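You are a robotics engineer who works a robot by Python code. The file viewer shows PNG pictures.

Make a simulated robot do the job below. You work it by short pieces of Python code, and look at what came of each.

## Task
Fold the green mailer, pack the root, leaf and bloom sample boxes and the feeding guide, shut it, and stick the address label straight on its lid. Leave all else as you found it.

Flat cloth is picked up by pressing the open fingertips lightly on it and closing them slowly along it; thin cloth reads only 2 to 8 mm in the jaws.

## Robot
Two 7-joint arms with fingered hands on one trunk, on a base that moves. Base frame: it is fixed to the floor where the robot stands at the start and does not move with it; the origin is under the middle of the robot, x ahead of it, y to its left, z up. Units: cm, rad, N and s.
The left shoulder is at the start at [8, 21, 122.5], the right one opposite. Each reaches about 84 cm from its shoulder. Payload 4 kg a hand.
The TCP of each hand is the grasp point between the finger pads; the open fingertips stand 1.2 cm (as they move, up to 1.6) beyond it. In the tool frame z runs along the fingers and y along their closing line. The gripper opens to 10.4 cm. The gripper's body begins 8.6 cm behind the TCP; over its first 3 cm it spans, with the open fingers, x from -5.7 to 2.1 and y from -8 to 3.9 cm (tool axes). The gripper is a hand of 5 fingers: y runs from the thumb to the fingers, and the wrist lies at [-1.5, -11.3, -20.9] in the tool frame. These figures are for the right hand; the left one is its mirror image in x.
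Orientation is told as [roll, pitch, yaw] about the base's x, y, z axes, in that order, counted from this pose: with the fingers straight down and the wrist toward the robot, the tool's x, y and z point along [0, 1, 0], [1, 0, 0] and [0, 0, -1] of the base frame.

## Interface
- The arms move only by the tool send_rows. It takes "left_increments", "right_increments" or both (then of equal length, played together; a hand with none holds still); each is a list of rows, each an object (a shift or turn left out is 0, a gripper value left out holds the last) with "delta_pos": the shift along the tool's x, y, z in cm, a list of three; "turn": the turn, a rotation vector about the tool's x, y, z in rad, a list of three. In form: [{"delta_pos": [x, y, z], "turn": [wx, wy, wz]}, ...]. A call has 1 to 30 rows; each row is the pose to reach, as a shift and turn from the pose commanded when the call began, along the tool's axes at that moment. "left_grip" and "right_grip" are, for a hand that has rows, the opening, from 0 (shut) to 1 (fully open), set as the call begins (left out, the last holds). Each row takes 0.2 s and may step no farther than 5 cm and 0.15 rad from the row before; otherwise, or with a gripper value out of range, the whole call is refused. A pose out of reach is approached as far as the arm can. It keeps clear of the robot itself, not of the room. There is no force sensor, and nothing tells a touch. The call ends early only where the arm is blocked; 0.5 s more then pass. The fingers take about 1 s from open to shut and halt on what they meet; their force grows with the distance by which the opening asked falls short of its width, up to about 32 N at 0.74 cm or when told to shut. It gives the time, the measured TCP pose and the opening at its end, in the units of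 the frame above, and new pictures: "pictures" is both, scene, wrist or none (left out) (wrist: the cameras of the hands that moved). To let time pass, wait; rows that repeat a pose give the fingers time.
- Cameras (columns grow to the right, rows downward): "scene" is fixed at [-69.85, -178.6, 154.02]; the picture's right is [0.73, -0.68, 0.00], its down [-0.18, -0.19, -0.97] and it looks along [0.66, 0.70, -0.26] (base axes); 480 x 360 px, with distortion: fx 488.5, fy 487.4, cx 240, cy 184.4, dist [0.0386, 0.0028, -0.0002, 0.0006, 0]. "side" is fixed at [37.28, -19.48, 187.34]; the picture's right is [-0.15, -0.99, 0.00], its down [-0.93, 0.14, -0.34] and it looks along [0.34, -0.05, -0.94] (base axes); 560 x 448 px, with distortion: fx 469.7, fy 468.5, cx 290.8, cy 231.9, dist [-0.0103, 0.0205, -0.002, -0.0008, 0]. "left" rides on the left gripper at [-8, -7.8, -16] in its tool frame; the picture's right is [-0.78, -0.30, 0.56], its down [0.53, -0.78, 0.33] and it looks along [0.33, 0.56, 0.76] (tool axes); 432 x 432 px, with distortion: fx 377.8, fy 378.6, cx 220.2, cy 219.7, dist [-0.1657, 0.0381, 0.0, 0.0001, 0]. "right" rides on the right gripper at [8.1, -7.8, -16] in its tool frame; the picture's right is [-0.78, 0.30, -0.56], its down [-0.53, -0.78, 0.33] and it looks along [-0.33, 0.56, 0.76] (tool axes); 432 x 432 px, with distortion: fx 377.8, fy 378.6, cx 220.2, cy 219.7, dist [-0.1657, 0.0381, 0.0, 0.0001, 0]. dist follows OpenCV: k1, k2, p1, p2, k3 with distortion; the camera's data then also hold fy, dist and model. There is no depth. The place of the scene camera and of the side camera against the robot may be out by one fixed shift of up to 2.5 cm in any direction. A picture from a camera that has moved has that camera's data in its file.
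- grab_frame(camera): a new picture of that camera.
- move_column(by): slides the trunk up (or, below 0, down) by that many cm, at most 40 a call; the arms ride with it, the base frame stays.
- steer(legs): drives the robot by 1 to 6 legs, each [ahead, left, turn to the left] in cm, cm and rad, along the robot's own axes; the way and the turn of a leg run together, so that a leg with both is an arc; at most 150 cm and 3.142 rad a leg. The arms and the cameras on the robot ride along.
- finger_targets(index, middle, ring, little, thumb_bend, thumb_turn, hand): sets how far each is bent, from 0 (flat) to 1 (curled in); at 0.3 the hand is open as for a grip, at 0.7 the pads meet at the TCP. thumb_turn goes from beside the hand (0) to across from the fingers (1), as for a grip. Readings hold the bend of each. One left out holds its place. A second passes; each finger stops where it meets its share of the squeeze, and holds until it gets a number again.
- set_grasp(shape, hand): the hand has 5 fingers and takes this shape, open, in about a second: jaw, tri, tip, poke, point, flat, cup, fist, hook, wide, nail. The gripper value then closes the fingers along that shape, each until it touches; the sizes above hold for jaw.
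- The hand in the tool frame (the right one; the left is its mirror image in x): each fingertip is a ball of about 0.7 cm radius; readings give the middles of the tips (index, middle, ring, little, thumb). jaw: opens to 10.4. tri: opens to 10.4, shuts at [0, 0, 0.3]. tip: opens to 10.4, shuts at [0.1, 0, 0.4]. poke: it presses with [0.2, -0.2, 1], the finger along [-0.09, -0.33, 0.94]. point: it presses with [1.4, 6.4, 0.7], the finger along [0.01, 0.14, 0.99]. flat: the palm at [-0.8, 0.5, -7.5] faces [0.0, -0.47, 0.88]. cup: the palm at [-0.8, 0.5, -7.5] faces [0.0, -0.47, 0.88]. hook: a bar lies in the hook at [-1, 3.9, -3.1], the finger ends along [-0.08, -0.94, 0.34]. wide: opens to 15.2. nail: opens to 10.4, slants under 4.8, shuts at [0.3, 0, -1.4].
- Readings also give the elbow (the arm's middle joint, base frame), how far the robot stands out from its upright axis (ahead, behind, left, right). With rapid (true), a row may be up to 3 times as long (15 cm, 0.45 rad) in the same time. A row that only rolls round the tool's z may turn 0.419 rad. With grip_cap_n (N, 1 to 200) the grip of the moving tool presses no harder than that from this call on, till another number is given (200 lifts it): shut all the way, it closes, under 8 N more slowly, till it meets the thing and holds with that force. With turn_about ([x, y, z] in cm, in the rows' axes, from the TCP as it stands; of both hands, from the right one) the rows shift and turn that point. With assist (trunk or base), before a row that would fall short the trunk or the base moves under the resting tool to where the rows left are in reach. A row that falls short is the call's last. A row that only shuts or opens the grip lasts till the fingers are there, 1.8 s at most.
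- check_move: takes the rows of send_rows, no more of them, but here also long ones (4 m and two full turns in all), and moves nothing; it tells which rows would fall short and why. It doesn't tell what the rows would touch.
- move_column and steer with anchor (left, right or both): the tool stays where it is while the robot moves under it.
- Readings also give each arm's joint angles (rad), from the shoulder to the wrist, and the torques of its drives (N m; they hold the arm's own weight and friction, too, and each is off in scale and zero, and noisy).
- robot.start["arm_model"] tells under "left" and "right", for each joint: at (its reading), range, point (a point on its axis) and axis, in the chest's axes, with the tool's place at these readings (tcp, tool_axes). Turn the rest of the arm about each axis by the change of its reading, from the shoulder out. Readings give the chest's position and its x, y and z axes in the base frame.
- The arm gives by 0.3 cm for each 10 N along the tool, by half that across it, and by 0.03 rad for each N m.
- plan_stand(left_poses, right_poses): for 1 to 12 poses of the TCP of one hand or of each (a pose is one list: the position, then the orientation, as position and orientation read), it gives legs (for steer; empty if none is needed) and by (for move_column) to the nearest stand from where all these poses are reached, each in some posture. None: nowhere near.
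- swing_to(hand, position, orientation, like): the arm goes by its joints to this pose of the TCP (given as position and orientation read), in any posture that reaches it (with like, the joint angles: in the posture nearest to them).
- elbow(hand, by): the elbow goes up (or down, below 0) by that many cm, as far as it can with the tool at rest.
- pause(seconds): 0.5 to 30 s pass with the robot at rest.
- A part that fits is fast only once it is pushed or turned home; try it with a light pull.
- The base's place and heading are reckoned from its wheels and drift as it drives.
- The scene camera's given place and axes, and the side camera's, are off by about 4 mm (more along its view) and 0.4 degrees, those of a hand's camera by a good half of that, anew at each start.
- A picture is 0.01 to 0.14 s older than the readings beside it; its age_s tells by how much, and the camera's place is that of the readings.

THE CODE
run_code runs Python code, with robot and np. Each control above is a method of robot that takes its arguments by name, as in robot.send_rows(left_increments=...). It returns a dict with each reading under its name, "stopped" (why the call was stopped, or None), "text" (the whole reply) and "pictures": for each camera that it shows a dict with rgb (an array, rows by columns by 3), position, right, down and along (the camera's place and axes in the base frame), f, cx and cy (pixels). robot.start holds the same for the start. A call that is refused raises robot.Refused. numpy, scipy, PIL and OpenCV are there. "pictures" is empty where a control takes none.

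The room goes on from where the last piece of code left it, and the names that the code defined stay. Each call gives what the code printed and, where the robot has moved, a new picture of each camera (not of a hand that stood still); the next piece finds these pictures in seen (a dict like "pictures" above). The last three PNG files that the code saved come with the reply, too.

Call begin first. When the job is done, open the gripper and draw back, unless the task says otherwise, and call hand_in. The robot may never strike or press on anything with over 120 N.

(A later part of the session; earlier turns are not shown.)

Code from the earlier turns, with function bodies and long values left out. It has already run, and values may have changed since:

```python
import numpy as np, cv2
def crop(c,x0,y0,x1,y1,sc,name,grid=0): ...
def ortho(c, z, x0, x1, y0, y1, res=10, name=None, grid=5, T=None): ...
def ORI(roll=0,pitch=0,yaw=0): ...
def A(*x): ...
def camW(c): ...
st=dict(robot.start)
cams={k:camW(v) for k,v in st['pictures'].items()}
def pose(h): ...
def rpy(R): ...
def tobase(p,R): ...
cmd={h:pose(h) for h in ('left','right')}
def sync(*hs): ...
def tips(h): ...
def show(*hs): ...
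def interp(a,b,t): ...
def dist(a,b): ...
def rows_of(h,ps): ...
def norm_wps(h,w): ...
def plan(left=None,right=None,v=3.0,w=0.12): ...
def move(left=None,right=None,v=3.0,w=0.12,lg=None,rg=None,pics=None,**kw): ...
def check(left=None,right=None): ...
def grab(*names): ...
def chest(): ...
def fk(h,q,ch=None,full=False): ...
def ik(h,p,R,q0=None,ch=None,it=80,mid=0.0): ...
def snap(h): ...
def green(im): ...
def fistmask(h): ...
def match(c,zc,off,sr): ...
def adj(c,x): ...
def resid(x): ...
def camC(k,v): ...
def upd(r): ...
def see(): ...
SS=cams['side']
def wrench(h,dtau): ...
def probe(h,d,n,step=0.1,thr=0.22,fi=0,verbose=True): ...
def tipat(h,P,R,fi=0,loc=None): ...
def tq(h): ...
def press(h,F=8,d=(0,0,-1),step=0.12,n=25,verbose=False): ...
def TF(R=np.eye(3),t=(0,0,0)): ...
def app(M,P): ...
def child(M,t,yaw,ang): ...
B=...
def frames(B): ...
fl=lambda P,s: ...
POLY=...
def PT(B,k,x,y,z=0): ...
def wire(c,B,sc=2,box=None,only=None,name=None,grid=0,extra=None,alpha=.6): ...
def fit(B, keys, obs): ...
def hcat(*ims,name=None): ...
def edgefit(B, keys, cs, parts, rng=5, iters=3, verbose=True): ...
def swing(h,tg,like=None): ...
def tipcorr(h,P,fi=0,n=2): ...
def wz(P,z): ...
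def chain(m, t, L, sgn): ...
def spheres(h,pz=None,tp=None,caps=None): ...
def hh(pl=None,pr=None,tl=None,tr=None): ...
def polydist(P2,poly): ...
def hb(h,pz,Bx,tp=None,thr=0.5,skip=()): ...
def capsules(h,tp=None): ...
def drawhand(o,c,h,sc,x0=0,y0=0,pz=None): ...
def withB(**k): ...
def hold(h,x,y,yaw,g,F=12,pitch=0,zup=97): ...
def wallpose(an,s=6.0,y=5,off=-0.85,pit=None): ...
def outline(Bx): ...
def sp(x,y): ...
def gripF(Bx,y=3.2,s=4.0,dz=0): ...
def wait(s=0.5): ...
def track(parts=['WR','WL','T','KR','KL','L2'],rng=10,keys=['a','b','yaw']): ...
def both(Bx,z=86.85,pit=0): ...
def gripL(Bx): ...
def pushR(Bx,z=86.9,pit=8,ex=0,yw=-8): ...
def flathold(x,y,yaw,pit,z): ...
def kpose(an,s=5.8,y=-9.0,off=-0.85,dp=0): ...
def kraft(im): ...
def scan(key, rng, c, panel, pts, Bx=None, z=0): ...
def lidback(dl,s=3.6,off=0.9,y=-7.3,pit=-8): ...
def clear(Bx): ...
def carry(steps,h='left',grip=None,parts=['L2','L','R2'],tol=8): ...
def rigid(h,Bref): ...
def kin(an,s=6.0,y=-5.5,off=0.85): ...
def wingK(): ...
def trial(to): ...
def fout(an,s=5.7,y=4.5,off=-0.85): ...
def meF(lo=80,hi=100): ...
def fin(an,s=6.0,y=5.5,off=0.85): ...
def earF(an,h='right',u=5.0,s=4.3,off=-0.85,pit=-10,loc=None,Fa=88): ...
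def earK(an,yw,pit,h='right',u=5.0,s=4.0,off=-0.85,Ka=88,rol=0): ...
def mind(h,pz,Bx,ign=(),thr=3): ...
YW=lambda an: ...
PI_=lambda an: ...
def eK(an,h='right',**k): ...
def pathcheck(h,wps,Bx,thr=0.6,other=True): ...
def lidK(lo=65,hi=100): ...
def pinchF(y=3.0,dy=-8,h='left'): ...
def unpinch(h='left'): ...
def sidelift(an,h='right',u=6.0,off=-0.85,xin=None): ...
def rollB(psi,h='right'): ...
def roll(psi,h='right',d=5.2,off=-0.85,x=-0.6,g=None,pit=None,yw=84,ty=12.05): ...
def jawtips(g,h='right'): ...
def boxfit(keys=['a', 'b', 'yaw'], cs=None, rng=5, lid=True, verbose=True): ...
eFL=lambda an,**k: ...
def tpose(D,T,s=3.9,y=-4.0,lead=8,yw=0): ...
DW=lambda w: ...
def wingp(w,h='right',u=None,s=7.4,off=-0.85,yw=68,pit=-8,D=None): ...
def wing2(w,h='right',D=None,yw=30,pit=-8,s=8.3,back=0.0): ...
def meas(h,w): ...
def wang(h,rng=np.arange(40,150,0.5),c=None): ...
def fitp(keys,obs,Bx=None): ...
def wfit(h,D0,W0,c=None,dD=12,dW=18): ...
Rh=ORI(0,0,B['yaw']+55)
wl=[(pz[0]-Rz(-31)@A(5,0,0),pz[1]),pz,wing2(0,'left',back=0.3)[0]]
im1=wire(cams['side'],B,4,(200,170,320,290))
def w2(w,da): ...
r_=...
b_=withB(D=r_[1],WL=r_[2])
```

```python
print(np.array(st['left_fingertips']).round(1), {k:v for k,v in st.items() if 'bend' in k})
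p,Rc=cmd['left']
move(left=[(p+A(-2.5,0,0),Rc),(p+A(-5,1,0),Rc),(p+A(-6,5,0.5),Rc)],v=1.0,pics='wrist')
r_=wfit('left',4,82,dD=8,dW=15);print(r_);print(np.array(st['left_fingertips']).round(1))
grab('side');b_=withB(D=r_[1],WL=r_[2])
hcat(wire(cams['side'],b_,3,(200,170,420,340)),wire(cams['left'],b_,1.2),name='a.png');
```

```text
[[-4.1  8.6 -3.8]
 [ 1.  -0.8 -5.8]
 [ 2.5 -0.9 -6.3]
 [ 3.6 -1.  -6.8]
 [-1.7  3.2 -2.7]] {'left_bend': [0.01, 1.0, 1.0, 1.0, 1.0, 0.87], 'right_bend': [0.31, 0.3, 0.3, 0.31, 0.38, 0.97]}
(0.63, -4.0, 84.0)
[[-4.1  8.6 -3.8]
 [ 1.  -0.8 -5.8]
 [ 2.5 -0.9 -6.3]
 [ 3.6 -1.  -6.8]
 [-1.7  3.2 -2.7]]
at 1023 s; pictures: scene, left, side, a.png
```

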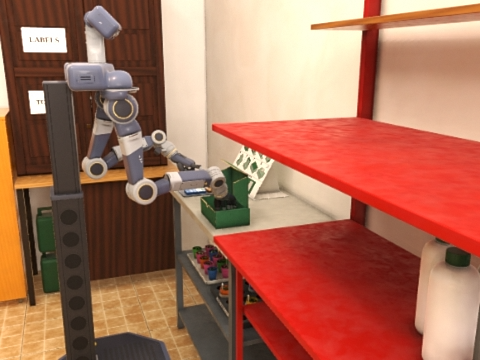

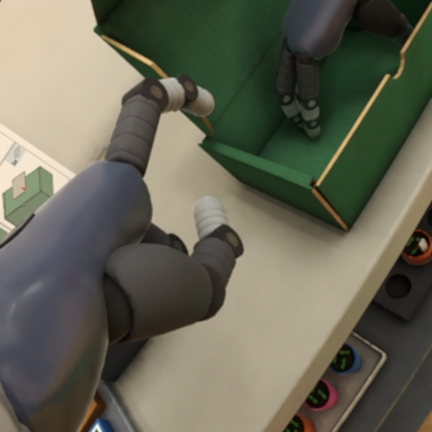

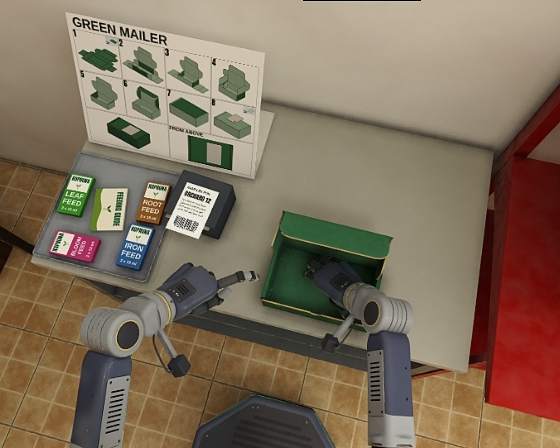

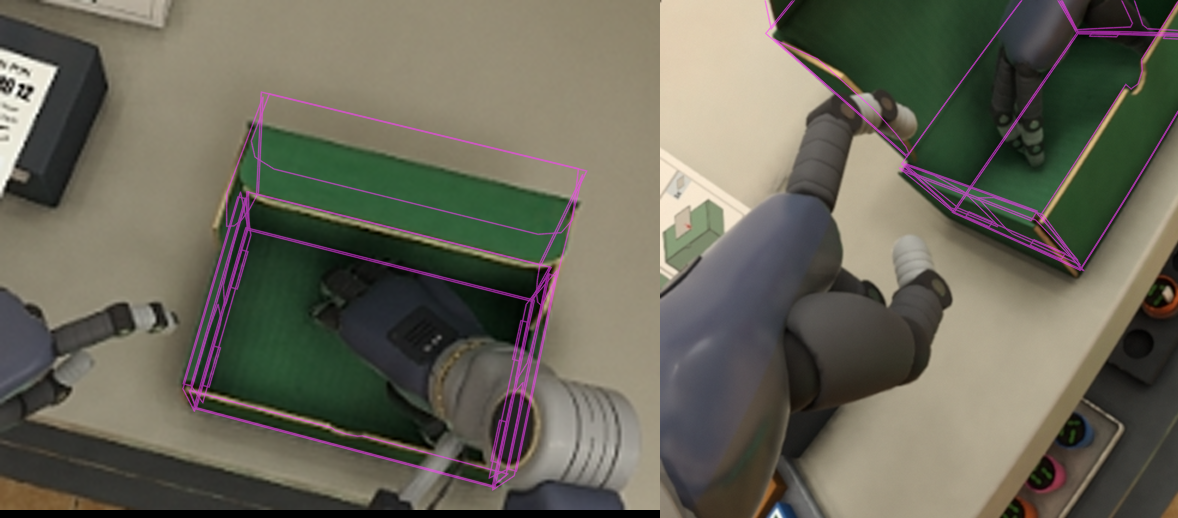

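```python
B['WL']=84; edgefit(B,['D'],[cams['side']],['T'],8,3)
move(left=(cmd['left'][0]+A(0,2,0),cmd['left'][1]))
upd(robot.set_grasp(shape='jaw',hand='left')); move(left=cmd['left'],lg=0.0); wait(0.8)
print(np.array(st['left_fingertips']).round(1), st['left_bend'])
from scipy.optimize import brentq
def wing3(w,pit=-40,yw=-38,x=4.6,s=6.0,D=None,back=0):
    Bx=withB(WL=w,D=B['D'] if D is None else D);R=ORI(0,pit,B['yaw']+yw);M=frames(Bx)['WL'];n=M[:3,2]
    p0=tipat('left',PT(Bx,'WL',x,-s,0),R)[0]
    def g(t):
        N,P,Q=spheres('left',(p0-n*t,R));L=app(np.linalg.inv(M),P);m=polydist(L[:,:2],POLY['WL'])<0.3
        return (-L[m,2]-Q[m]-.12).min() if m.any() else 5
    t=brentq(g,0,5);return (p0-n*(t+back),R),Bx
for pit in (-30,-45):
  for w in (84,100,115,130):
    pz,Bx=wing3(w,pit);print(pit,w,pz[0].round(1),hb('left',pz,Bx,thr=0.8),hh(pl=pz,pr=pose('right')))
```

```text
{'D': 4.97} n 53 med 0.29
[[-0.4 -0.1  0.2]
 [ 1.1  0.4  0.4]
 [ 2.7  0.4 -0. ]
 [ 4.2  3.7 -1.2]
 [ 0.4  0.3 -0.1]] [0.72, 0.71, 0.71, 0.48, 0.73, 1.0]
-30 84 [68.9  6.6 99.6] {'WL:f00': -0.0, 'WL:f01': 0.1, 'WL:f02': 0.4} (9.9, 'f02', 'f00')
-30 100 [68.3  5.7 99.6] {'WL:f00': -0.0, 'WL:f01': 0.1, 'WL:f02': 0.4, 'WL:f10': 0.7, 'WL:f11': 0.8} (9.1, 'f02', 'f00')
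-30 115 [68.   4.6 99.6] {'WL:f00': -0.0, 'WL:f01': 0.1, 'WL:f02': 0.4, 'WL:f10': 0.2, 'WL:f11': 0.3, 'WL:f12': 0.6} (8.4, 'f02', 'f00')
-30 130 [67.8  3.5 99.6] {'D:f31': 0.6, 'D:f32': 0.5, 'WL:f00': 0.2, 'WL:f01': 0.3, 'WL:f02': 0.7, 'WL:f10': -0.0, 'WL:f11': 0.1, 'WL:f12': 0.4, 'WL:f20': 0.6, 'WL:f21': 0.7, 'WL:f31': 0.6, 'WL:f32': 0.5} (7.6, 'f02', 'palm')
-45 84 [68.8  6.2 99.6] {'WL:f00': 0.1, 'WL:f01': 0.0, 'WL:f02': 0.1} (9.5, 'f02', 'f00')
-45 100 [68.4  5.1 99.6] {'WL:f00': 0.2, 'WL:f01': -0.0, 'WL:f02': 0.1, 'WL:f11': 0.6, 'WL:f12': 0.7} (8.7, 'f02', 'f00')
-45 115 [68.2  3.9 99.6] {'WL:f00': 0.3, 'WL:f01': -0.0, 'WL:f02': 0.1, 'WL:f10': 0.5, 'WL:f11': 0.2, 'WL:f12': 0.3} (8.0, 'f02', 'f00')
-45 130 [68.3  2.9 99.6] {'D:f32': 0.5, 'WL:f00': 0.6, 'WL:f01': 0.2, 'WL:f02': 0.3, 'WL:f10': 0.4, 'WL:f11': 0.0, 'WL:f12': 0.1, 'WL:f21': 0.6, 'WL:f22': 0.7, 'WL:f32': 0.5} (7.2, 'f02', 'palm')
at 1034 s; pictures: scene, left, side
```

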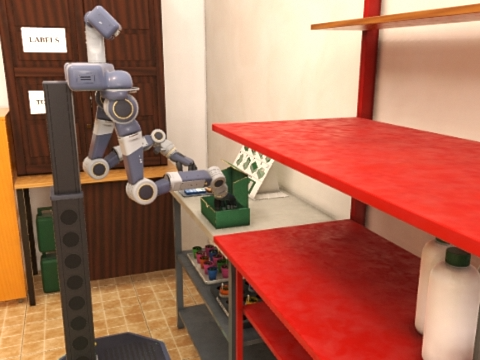

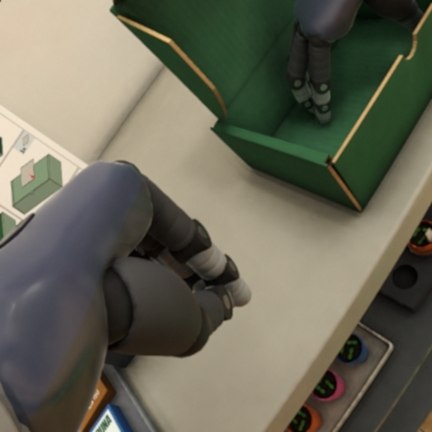

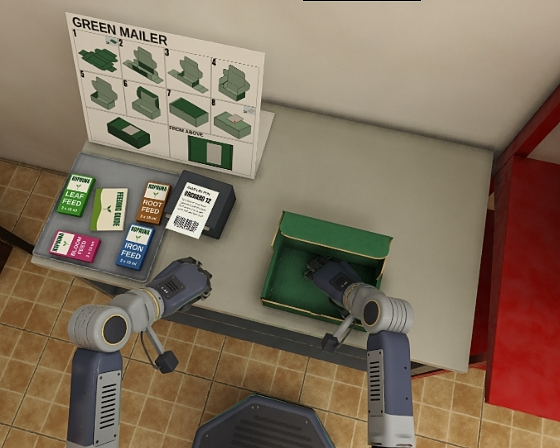

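```python
wl=[wing3(84,x=4.9,back=4)[0],wing3(84,x=4.9,back=0.8)[0]]
if pathcheck('left',wl,B,thr=0.7):
    move(left=wl,v=2,pics='wrist');print(wfit('left',5,84,dD=3,dW=15))
    move(left=[wing3(w,x=4.9)[0] for w in (90,100,108,115)],v=0.5,pics='wrist');grab('side')
    b_=withB(WL=115);edgefit(b_,['D'],[cams['side']],['T'],8,3);r_=wfit('left',b_['D'],115,dD=3,dW=20);print(r_);b_['WL']=r_[2]
    hcat(wire(cams['side'],b_,3,(200,170,420,340)),wire(cams['left'],b_,1.2),name='a.png');
```

```text
left hits {} hands (10.1, 'f02', 'f00')
every row is in reach
(0.73, 3.0, 81.5)
{'D': 3.4} n 70 med 0.71
(0.64, 5.898191195405473, 105.0)
at 1045 s; pictures: scene, left, side, a.png
```

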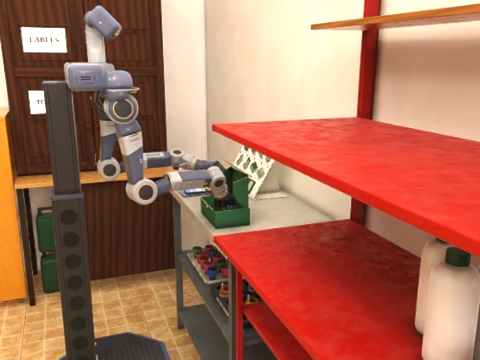

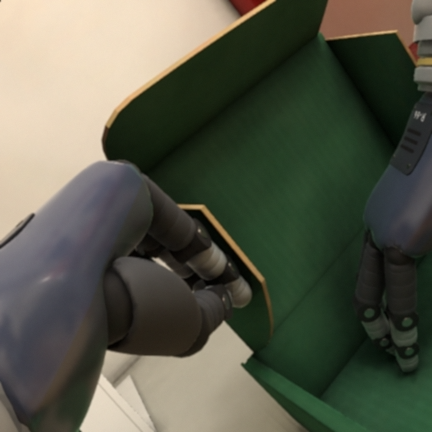

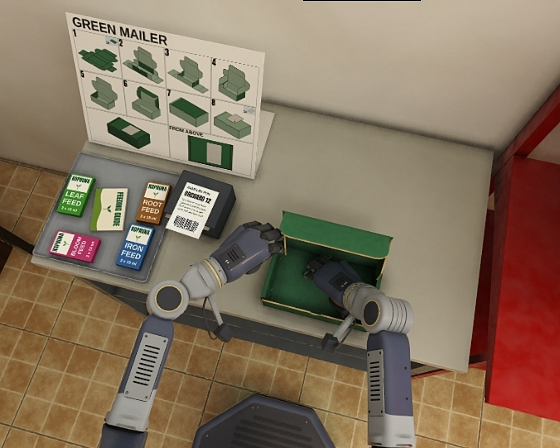

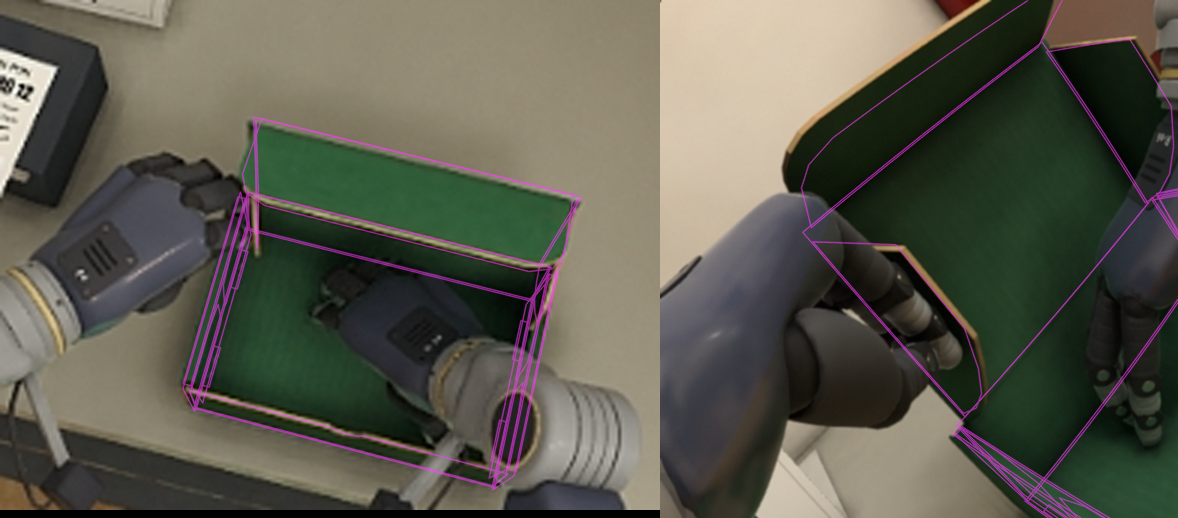

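```python
for w in (127,136):
    pz,Bx=wing3(w,x=4.9); print(hb('left',pz,Bx,thr=0.4))
    move(left=pz,v=0.4,pics='wrist'); r_=wfit('left',3,w-10,dD=8,dW=15);print(w,r_)
grab('side');b_=withB(D=r_[1],WL=r_[2])
hcat(wire(cams['side'],b_,3,(200,170,420,340)),wire(cams['left'],b_,1.2),name='a.png');
```

```text
{'WL:f00': 0.3, 'WL:f01': 0.2, 'WL:f02': 0.3, 'WL:f10': 0.1, 'WL:f11': -0.0, 'WL:f12': 0.1}
127 (0.62, 5.5, 118.0)
{'WL:f10': 0.1, 'WL:f11': 0.0, 'WL:f12': 0.1}
136 (0.56, 5.0, 123.5)
at 1053 s; pictures: scene, left, side, a.png
```

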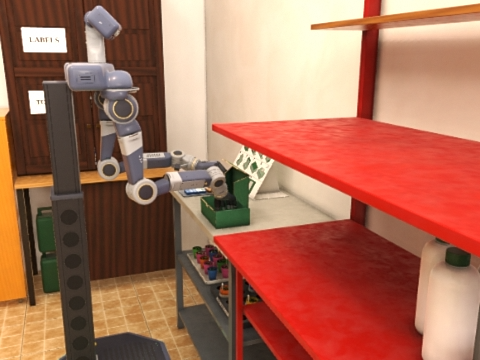

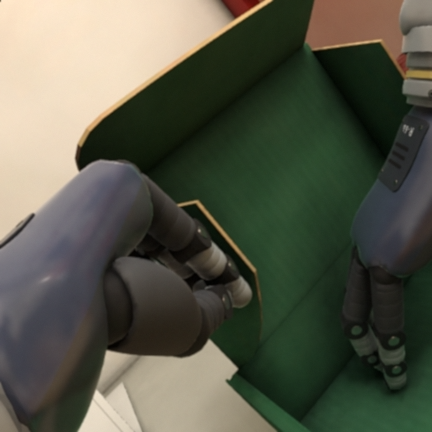

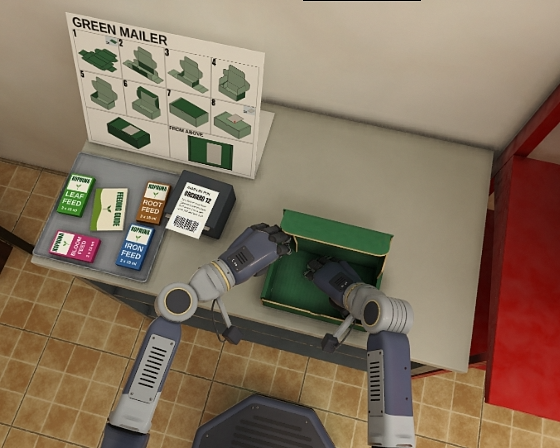

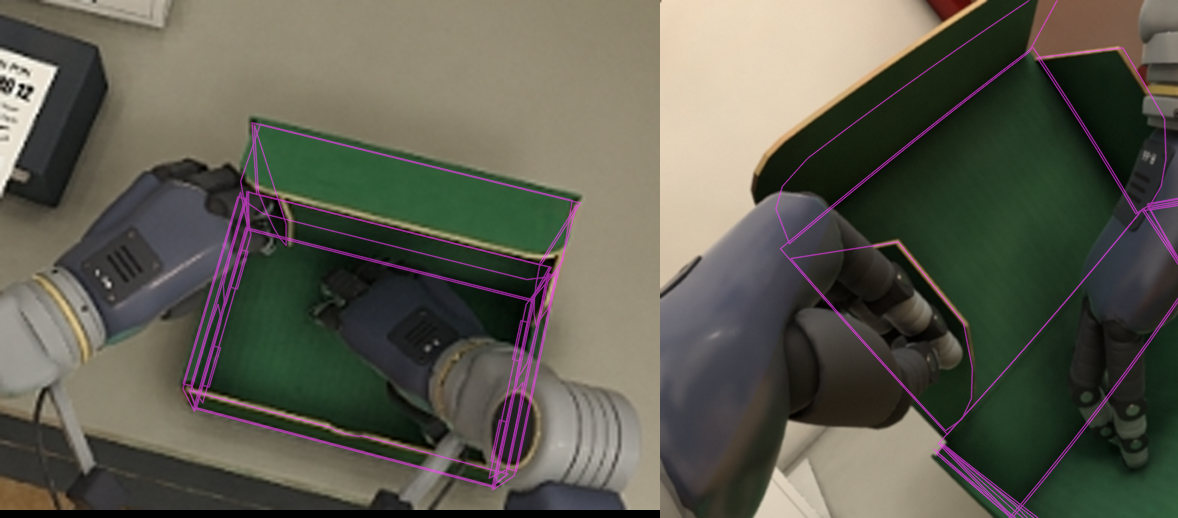

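```python
for i in range(4):
    p,Rc=cmd['left'];move(left=(p+A(0.15,-0.28,0),Rc),pics='wrist'); r_=wfit('left',3,128,dD=6,dW=12);print(i,r_)
    if r_[2]>=129.5 or r_[0]<0.3: break
im=wire(cams['left'],withB(D=r_[1],WL=r_[2]),1.2)
move(left=[wing3(w,x=4.9)[0] for w in (125,110,100)]+[wing3(90,x=4.9,back=1.5)[0],wing3(90,x=4.9,back=4)[0]],v=0.8,pics='wrist');grab('side')
r_=wfit('left',3,90,dD=5,dW=12);print(r_);b_=withB(D=r_[1],WL=r_[2])
hcat(im,wire(cams['side'],b_,3,(200,170,420,340)),wire(cams['left'],b_,1.2),name='a.png');
```

```text
0 (0.55, 3.5, 127.5)
1 (0.51, 4.0, 130.0)
(0.73, 5.0, 101.5)
at 1065 s; pictures: scene, left, side, a.png
```

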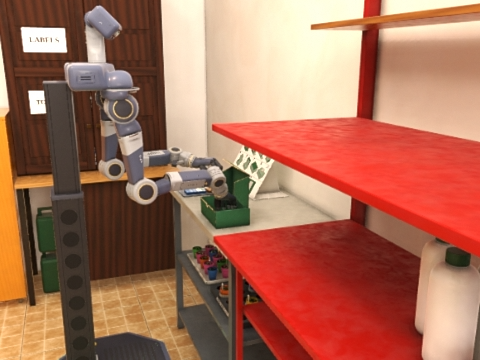

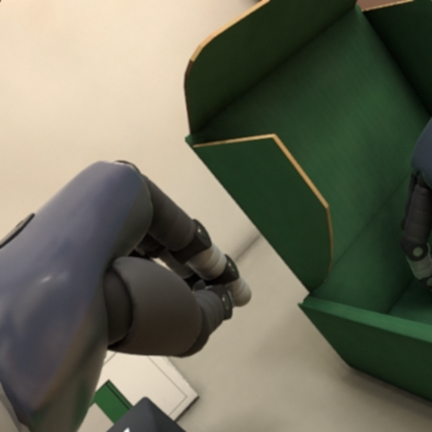

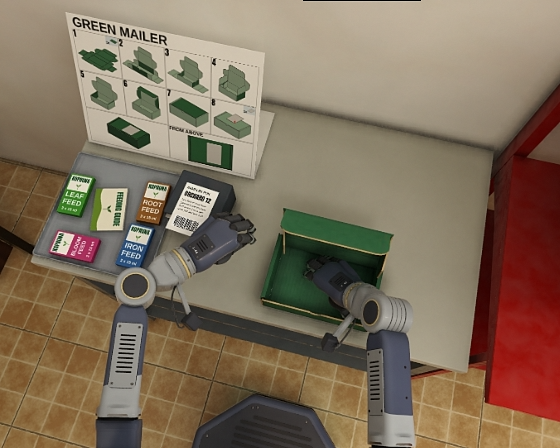

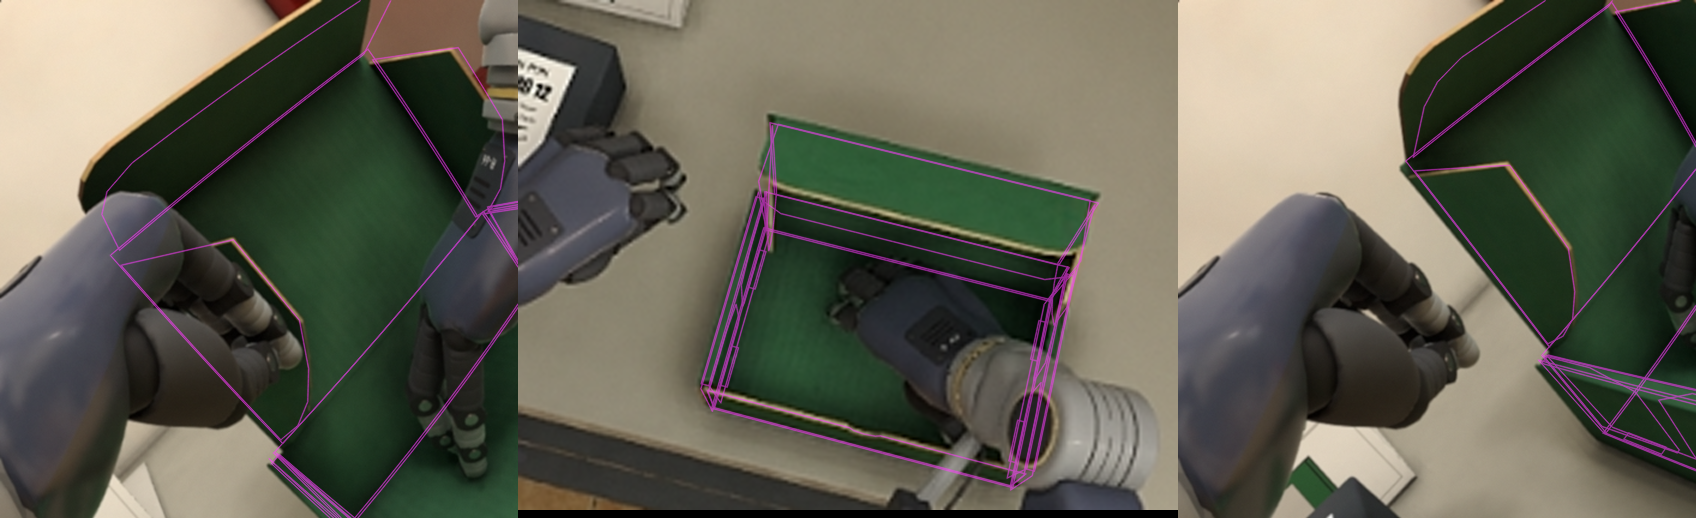

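```python
B.update(WL=101,D=4.0,T=62)
print(scan('T',np.arange(45,80,.5),cams['left'],'T',[(6.5,-7.8),(6.5,7.8)],z=.1), scan('T',np.arange(45,80,.5),cams['side'],'T',[(6.5,-7.8),(6.5,7.8)],z=.1))
def wing3(w,h='left',pit=-40,yw=38,x=4.9,s=6.0,D=None,back=0):
    k='WR' if h=='right' else 'WL'; sg=1 if h=='right' else -1
    Bx=withB(**{k:w},D=B['D'] if D is None else D);R=ORI(0,pit,B['yaw']+sg*yw);M=frames(Bx)[k];n=M[:3,2]
    tp=tpShut*[-sg,1,1]
    p0=tipat(h,PT(Bx,k,x,sg*s,0),R,loc=tp[0])[0]
    def g(t):
        N,P,Q=spheres(h,(p0-n*t,R),tp);L=app(np.linalg.inv(M),P);m=polydist(L[:,:2],POLY[k])<0.3
        return (-L[m,2]-Q[m]-.12).min() if m.any() else 5
    t=brentq(g,0,5);return (p0-n*(t+back),R),Bx
tpShut=np.array(st['left_fingertips'])
p,_=pose('right')
wr=[(wz(p,88.5),Rh),(wz(p+A(-0.6,0,0),95.5),Rh),(A(57,-14,98),ORI(0,-5,45)),(A(58,-22,99.5),ORI(0,-25,38))]
pathcheck('right',wr,B,thr=0.7)
Rl=ORI(0,0,B['yaw']-55);Pl=PT(B,'base',-1.5,0.6)
wl=[(A(60,12,100),ORI(0,-20,-40)),(A(57,2,98),ORI(0,0,-50)),(wz(Pl+A(-.5,0,0),95.5),Rl),(wz(Pl,88),Rl)]
for pz in plan(left=wl,v=1.5)['left']:
    o=hb('left',pz,B,jawtips(1.0,'left'),thr=0.7)
    if o: print(pz[0].round(1),o)
```

```text
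(59.4, 0.28) (56.1, 0.28)
right hits {'base:f01': 0.4, 'base:f02': -0.6, 'base:f11': 0.2, 'base:f12': -0.6, 'base:f21': 0.7, 'base:f22': -0.7, 'base:f32': 0.7, 'base:t2': -0.7, 'table:f02': -1.2, 'table:f12': -1.2, 'table:f22': -0.9, 'table:t2': -0.9, 'K:f32': 0.7} hands (9.2, 'f01', 'f00')
every row is in reach
[64.  -5.5 88. ] {'base:f02': 0.5, 'base:f12': 0.5, 'base:t2': 0.6}
at 1067 s; pictures: scene, side
```

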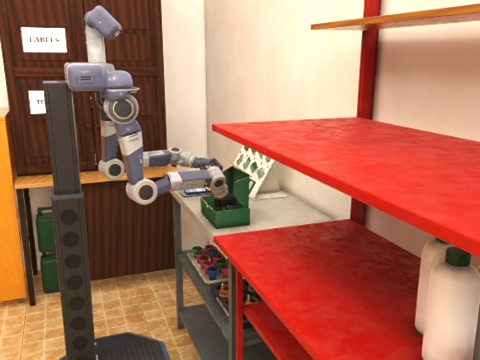

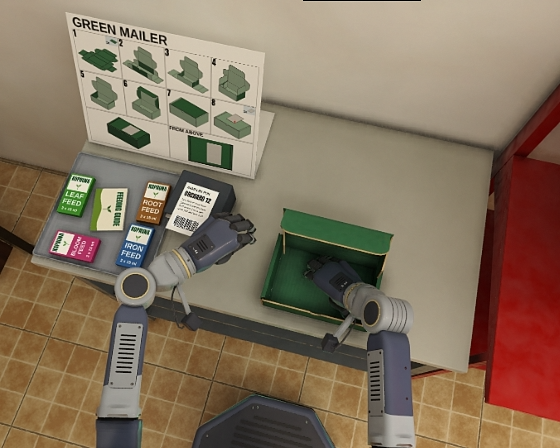

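```python
B['T']=58
move(right=wr,v=1.5)
move(right=cmd['right'],left=wl[0],rg=0.0,lg=1.0,v=2)
move(left=wl[1:3],v=2); move(left=(wz(Pl,87.9),Rl),v=1.5); press('left',24,step=0.15)
grab('side','right')
b_=withB(); edgefit(b_,['a','b','yaw'],[cams['side'],cams['right']],['F','L','R'],5,3)
print(wfit('right',4,90,dD=4,dW=12))
wr2=[wing3(88,'right',back=3)[0],wing3(88,'right',back=0.8)[0]];pathcheck('right',wr2,B)
hcat(wire(cams['side'],B,3,(230,170,450,340)),wire(cams['right'],B,1.2),name='a.png');
```

```text
left pressed [-4.5  1.8 26.1] steps 14 tips z [87.04 86.94 87.4  89.21 86.88] cmd [63.96 -5.52 85.7 ]
{'a': 65.65, 'b': -6.39, 'yaw': -0.94} n 173 med 0.39
(0.94, 3.5, 91.5)
right hits {'WR:f01': 0.5, 'WR:f02': 0.6} hands (9.5, 'f00', 'f02')
every row is in reach
at 1101 s; pictures: scene, right, left, side, a.png
```

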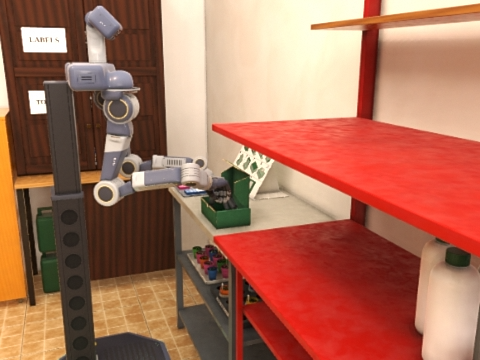

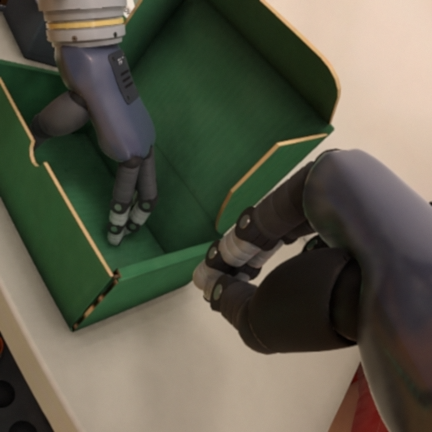

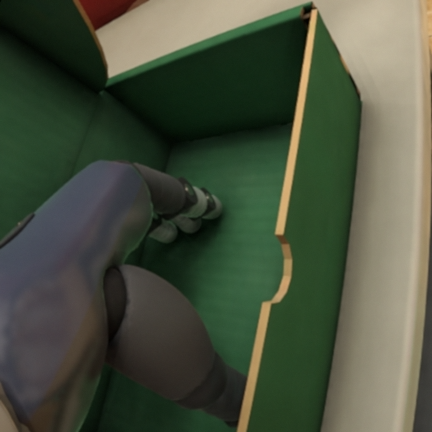

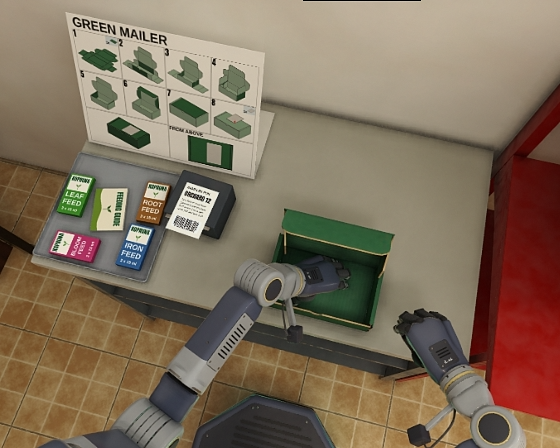

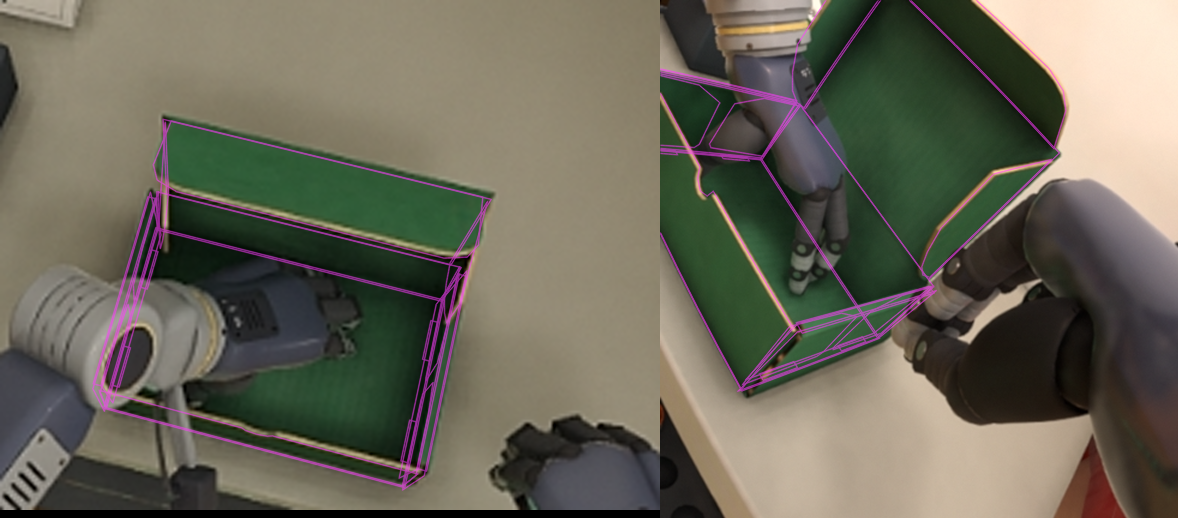

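```python
move(right=wr2,v=2)
move(right=[wing3(w,'right')[0] for w in (95,105,115,125)],v=0.5,pics='wrist'); r_=wfit('right',3,116,dD=6,dW=15);print(r_)
for i in range(7):
    if r_[2]>=127 or r_[0]<0.3: break
    p,Rc=cmd['right'];move(right=(p+A(0.13,0.29,0),Rc),pics='wrist'); r_=wfit('right',3,r_[2]+3,dD=6,dW=10);print(i,r_)
im=wire(cams['right'],withB(D=r_[1],WR=r_[2]),1.2)
move(right=[wing3(w,'right')[0] for w in (125,110,100)]+[wing3(90,'right',back=1.5)[0],wing3(90,'right',back=4)[0]],v=0.8,pics='wrist');grab('side')
r_=wfit('right',3,95,dD=5,dW=12);print(r_);b_=withB(D=r_[1],WR=r_[2])
hcat(im,wire(cams['side'],b_,3,(230,170,450,340)),wire(cams['right'],b_,1.2),name='a.png');
```

```text
(0.64, 5.5, 114.5)
0 (0.6, 5.0, 120.5)
1 (0.59, 5.0, 123.0)
2 (0.56, 5.0, 125.5)
3 (0.51, 3.5, 132.0)
(0.79, 4.5, 100.0)
at 1126 s; pictures: scene, right, side, a.png
```

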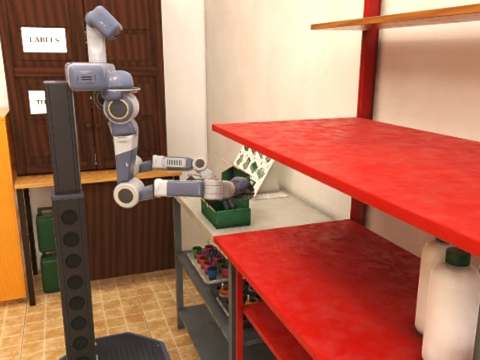

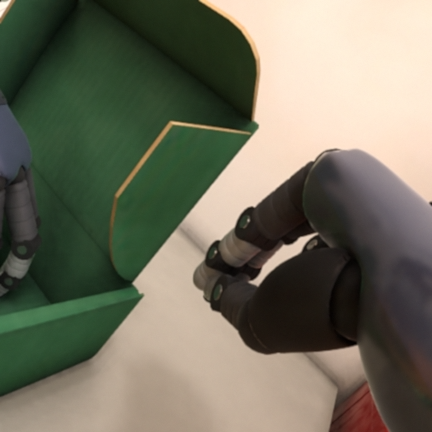

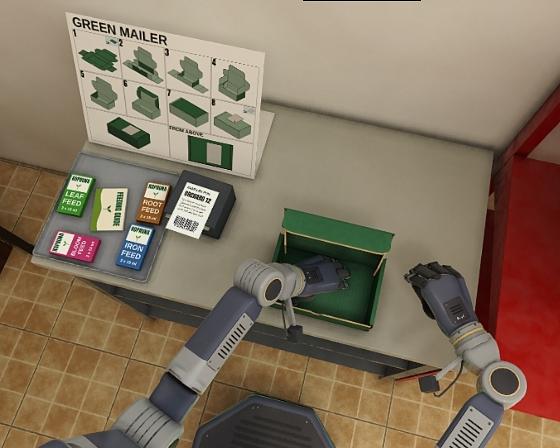

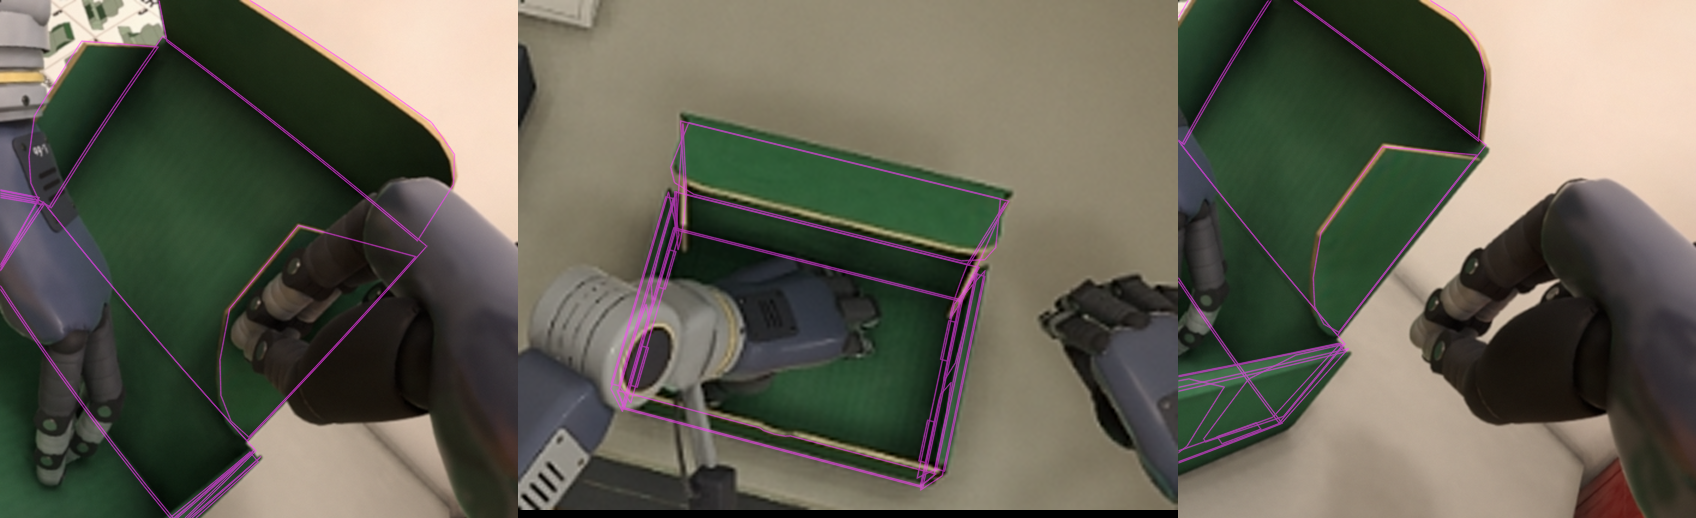

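```python
B.update(WR=100,D=3.0,a=65.55,b=-6.25)
tpR=np.array(st['right_fingertips'])
def lidback(D,back=0):
    Bx=withB(D=D);R=ORI(0,-40,B['yaw']+12);M=frames(Bx)['WR']
    p0=tipat('right',PT(Bx,'WR',6.05,6.8,0),R,loc=tpR[1]+A(.3,0,0))[0];n=A(1,0,0)
    def g(t):
        o=hb('right',(p0-n*t,R),Bx,thr=6);return min(v for k,v in o.items() if k.startswith('WR'))+1e-3
    ts=np.arange(5,-1,-.1);t=next(t for t in ts if g(t)<=0.01)
    return (p0-n*(t+back),R),Bx
for D in (3,-5,-15,-24):
    pz,Bx=lidback(D);print(D,pz[0].round(1),hb('right',pz,Bx,thr=1),hh(pose('left'),pz))
wr=[(A(62,-22,100),ORI(0,-40,30)),lidback(3,2.5)[0],lidback(3,0.8)[0]];pathcheck('right',wr,B)
```

```text
3 [ 64.4 -15.1 100.5] {'WR:f01': 0.9, 'WR:f10': 0.1, 'WR:f11': -0.0, 'WR:f12': 0.1} (5.3, 'cam', 'cam')
-5 [ 65.6 -15.1 101.2] {'WR:f01': 1.0, 'WR:f10': 0.5, 'WR:f11': 0.0, 'WR:f12': 0.1} (5.0, 'cam', 'cam')
-15 [ 67.3 -15.1 102. ] {'WR:f01': 1.0, 'WR:f10': 0.9, 'WR:f11': -0.0, 'WR:f12': 0.1} (4.7, 'cam', 'cam')
-24 [ 68.8 -15.1 102.4] {'WR:f11': 0.0, 'WR:f12': 0.1, 'WR:t2': 0.9} (4.7, 'cam', 'cam')
right hits {} hands (5.8, 'cam', 'cam')
every row is in reach
at 1129 s; pictures: scene, side
```

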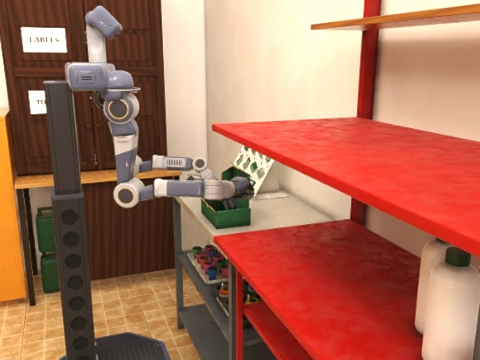

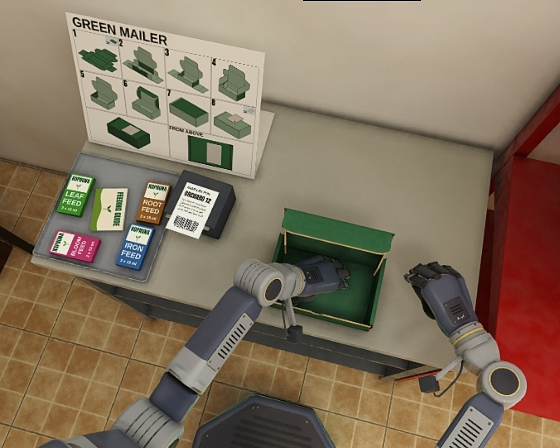

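```python
move(right=wr,v=2)
move(right=[lidback(D)[0] for D in (0,-8,-16,-24)],v=0.6,pics='wrist');grab('side')
b_=withB(D=-22);edgefit(b_,['D'],[cams['side']],['T'],10,3);im=wire(cams['side'],b_,3,(230,150,450,340))
move(right=[lidback(-15)[0],lidback(-8,1.5)[0],(A(60,-22,101),ORI(0,-35,25))],v=0.8,pics='wrist');grab('side')
b_=withB(D=-15);edgefit(b_,['D'],[cams['side']],['T'],10,3);print(wfit('right',b_['D'],100,dD=6,dW=10))
hcat(im,wire(cams['side'],b_,3,(230,150,450,340)),wire(cams['right'],b_,1.2),name='a.png');
```

```text
{'D': -22.06} n 43 med 0.37
{'D': -16.57} n 38 med 0.25
(0.61, -11.06846285889955, 104.0)
at 1146 s; pictures: scene, right, side, a.png
```

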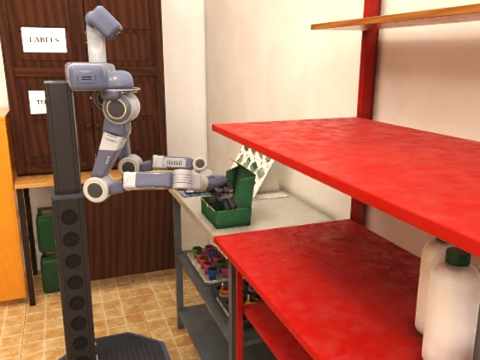

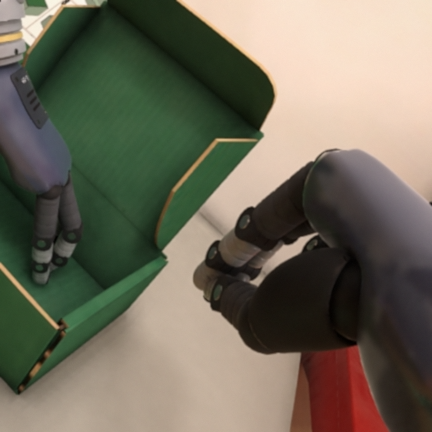

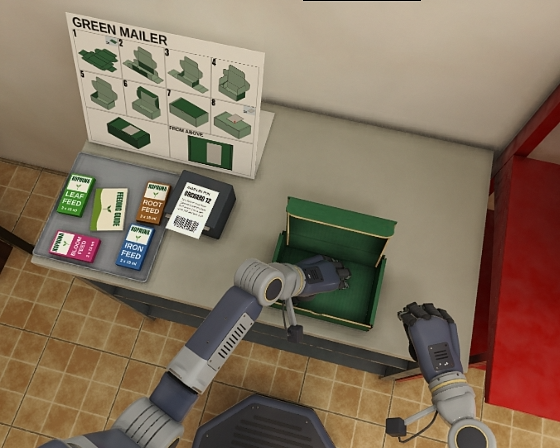

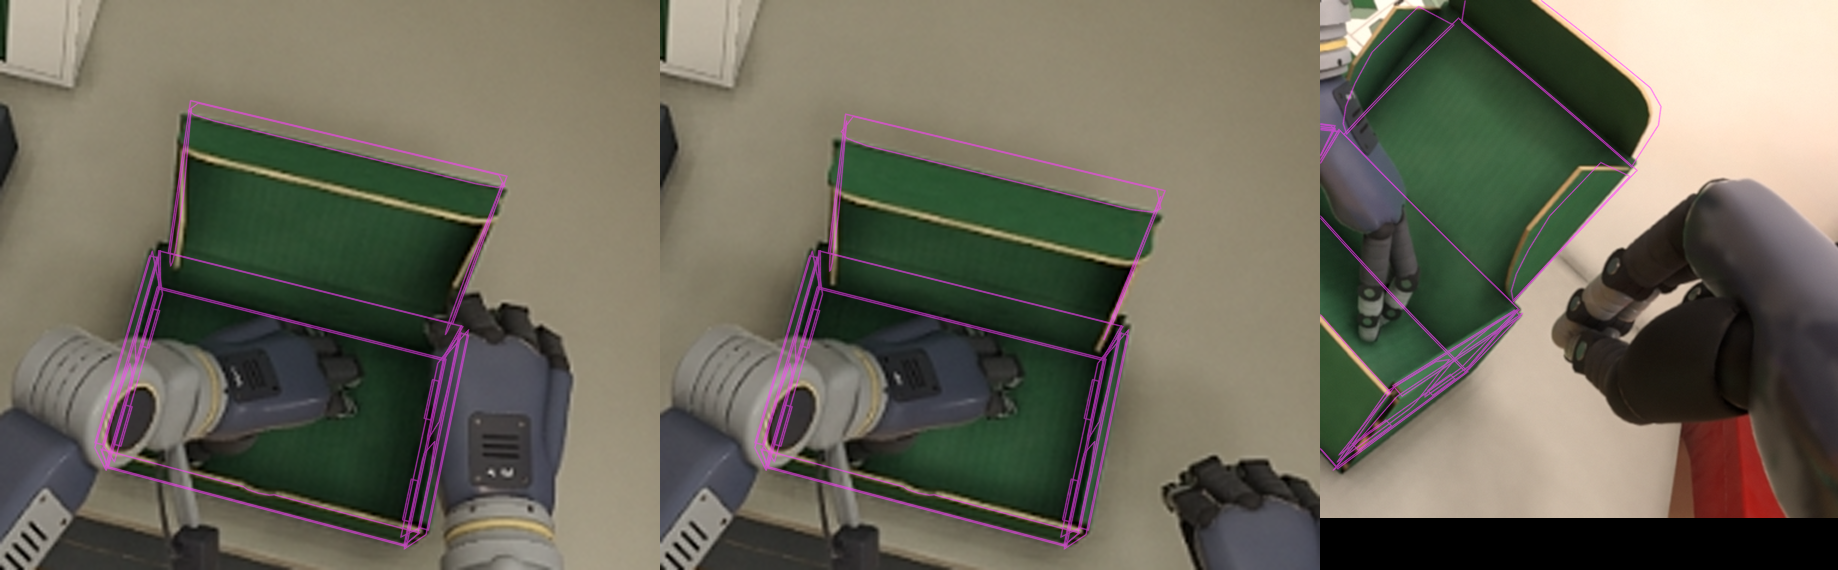

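```python
B['D']=-9
p,_=pose('left')
wl=[(wz(p,88.5),Rl),(wz(p+A(-0.6,0,0),96),Rl),(A(60,8,102),ORI(0,0,-40)),(A(62,30,106),ORI(0,8,-10)),(A(63,44,104),ORI(0,12,0))]
if pathcheck('left',wl,B,thr=0.5):
    move(left=wl[:2],v=1.5);move(left=wl[2:],v=3.5,lg=0.0,pics='wrist');grab('side','right')
    V1=cams['left']
    b_=withB(); edgefit(b_,['a','b','yaw'],[cams['side'],cams['right']],['F','L','R'],5,3)
    hcat(crop(V1,0,0,432,432,1.8,None),ortho(V1,88.5,52,88,26,64,20,None),name='a.png');show()
```

```text
left hits {'base:f02': -0.4, 'base:f12': -0.4, 'base:f22': -0.0, 'base:t2': -0.1, 'table:f12': -0.1, 'WL:f31': 0.3, 'WL:f32': 0.1} hands (9.4, 'f00', 'f01')
every row is in reach
{'a': 65.86, 'b': -6.37, 'yaw': -1.24} n 152 med 0.50
left p [ 62.81  44.12 104.  ] rpy [-0.5 12.1 -0.2] err [-0.19  0.12  0.  ] [-0.4  0.1 -0.1] gap 3.47 elb [ 40.  25. 112.] q [ 0.42  0.68  0.44  1.43  0.04 -1.75 -0.79]
right p [ 60.12 -21.95 100.94] rpy [  0.  -34.9  25.1] err [ 0.12  0.05 -0.06] [-0.   0.1  0.1] gap 0.0 elb [ 15. -19. 108.] q [ 0.46 -0.27  0.01  1.89  1.15 -0.97 -1.28]
at 1157 s; pictures: scene, left, side, a.png
```

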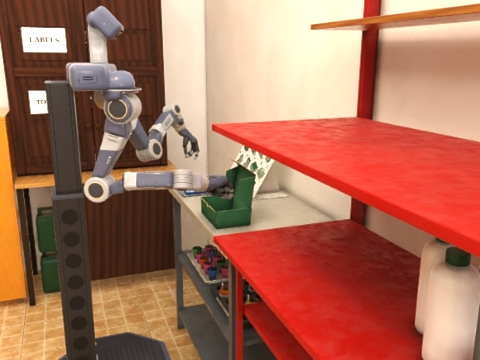

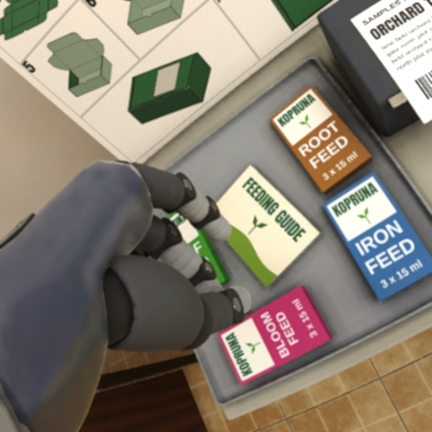

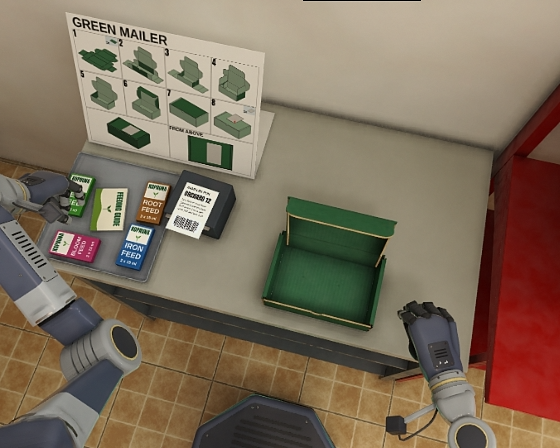

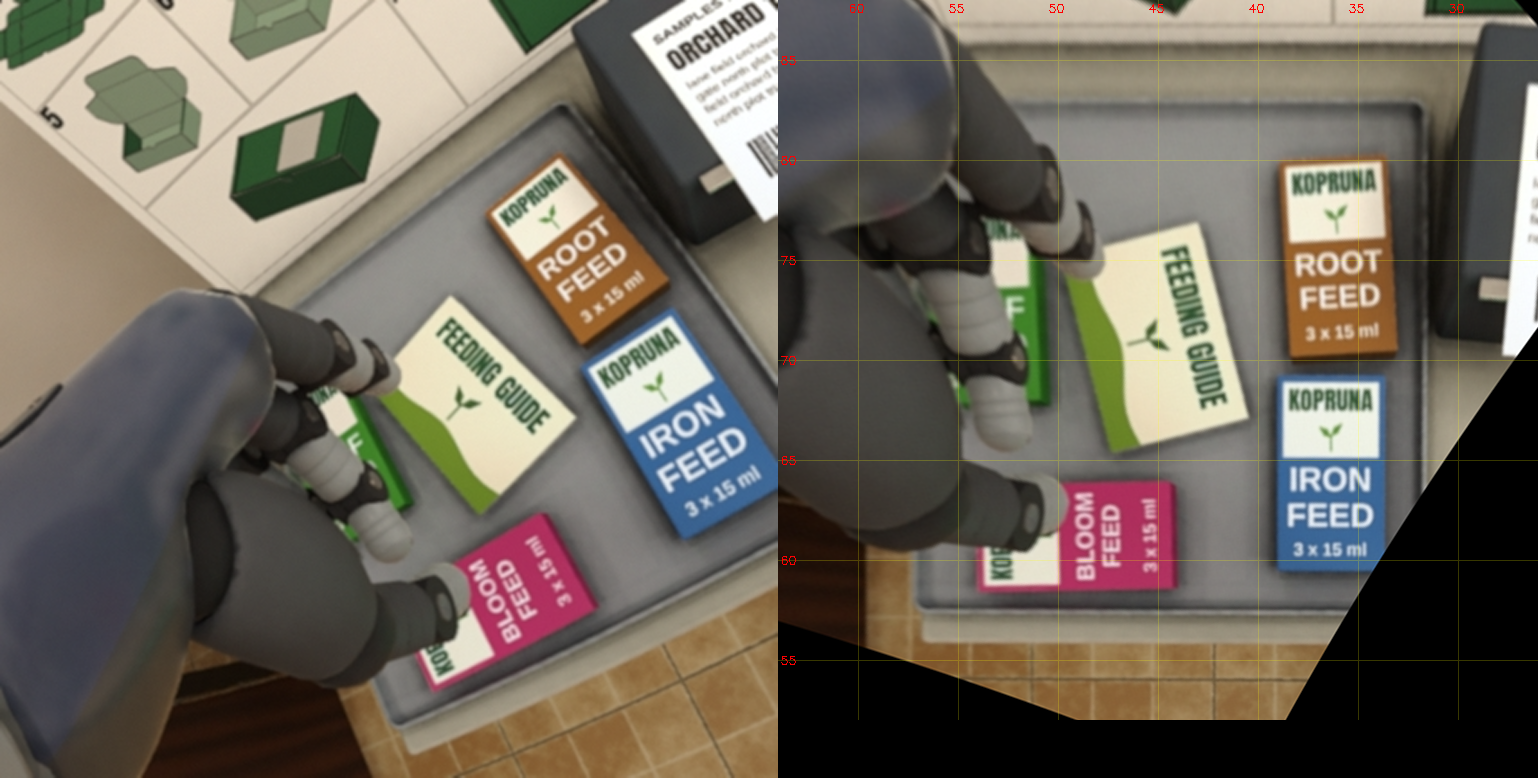

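```python
move(left=(A(62,55,103),ORI(0,10,0)),v=3);wait(0.5);grab('left');V2=cams['left']
move(left=(A(58,38,99),ORI(0,-5,-25)),v=3);wait(0.5);grab('left','side');V3=cams['left'];VS=cams['side']
hcat(crop(V2,100,0,432,432,2.2,None,20),crop(V3,100,0,432,432,2.2,None,20),name='a.png')
hcat(crop(V1,150,40,432,400,2.6,None,20),crop(SS,20,140,200,300,5,None,20),name='b.png');
```

```text
at 1162 s; pictures: scene, left, side, a.png, b.png
```

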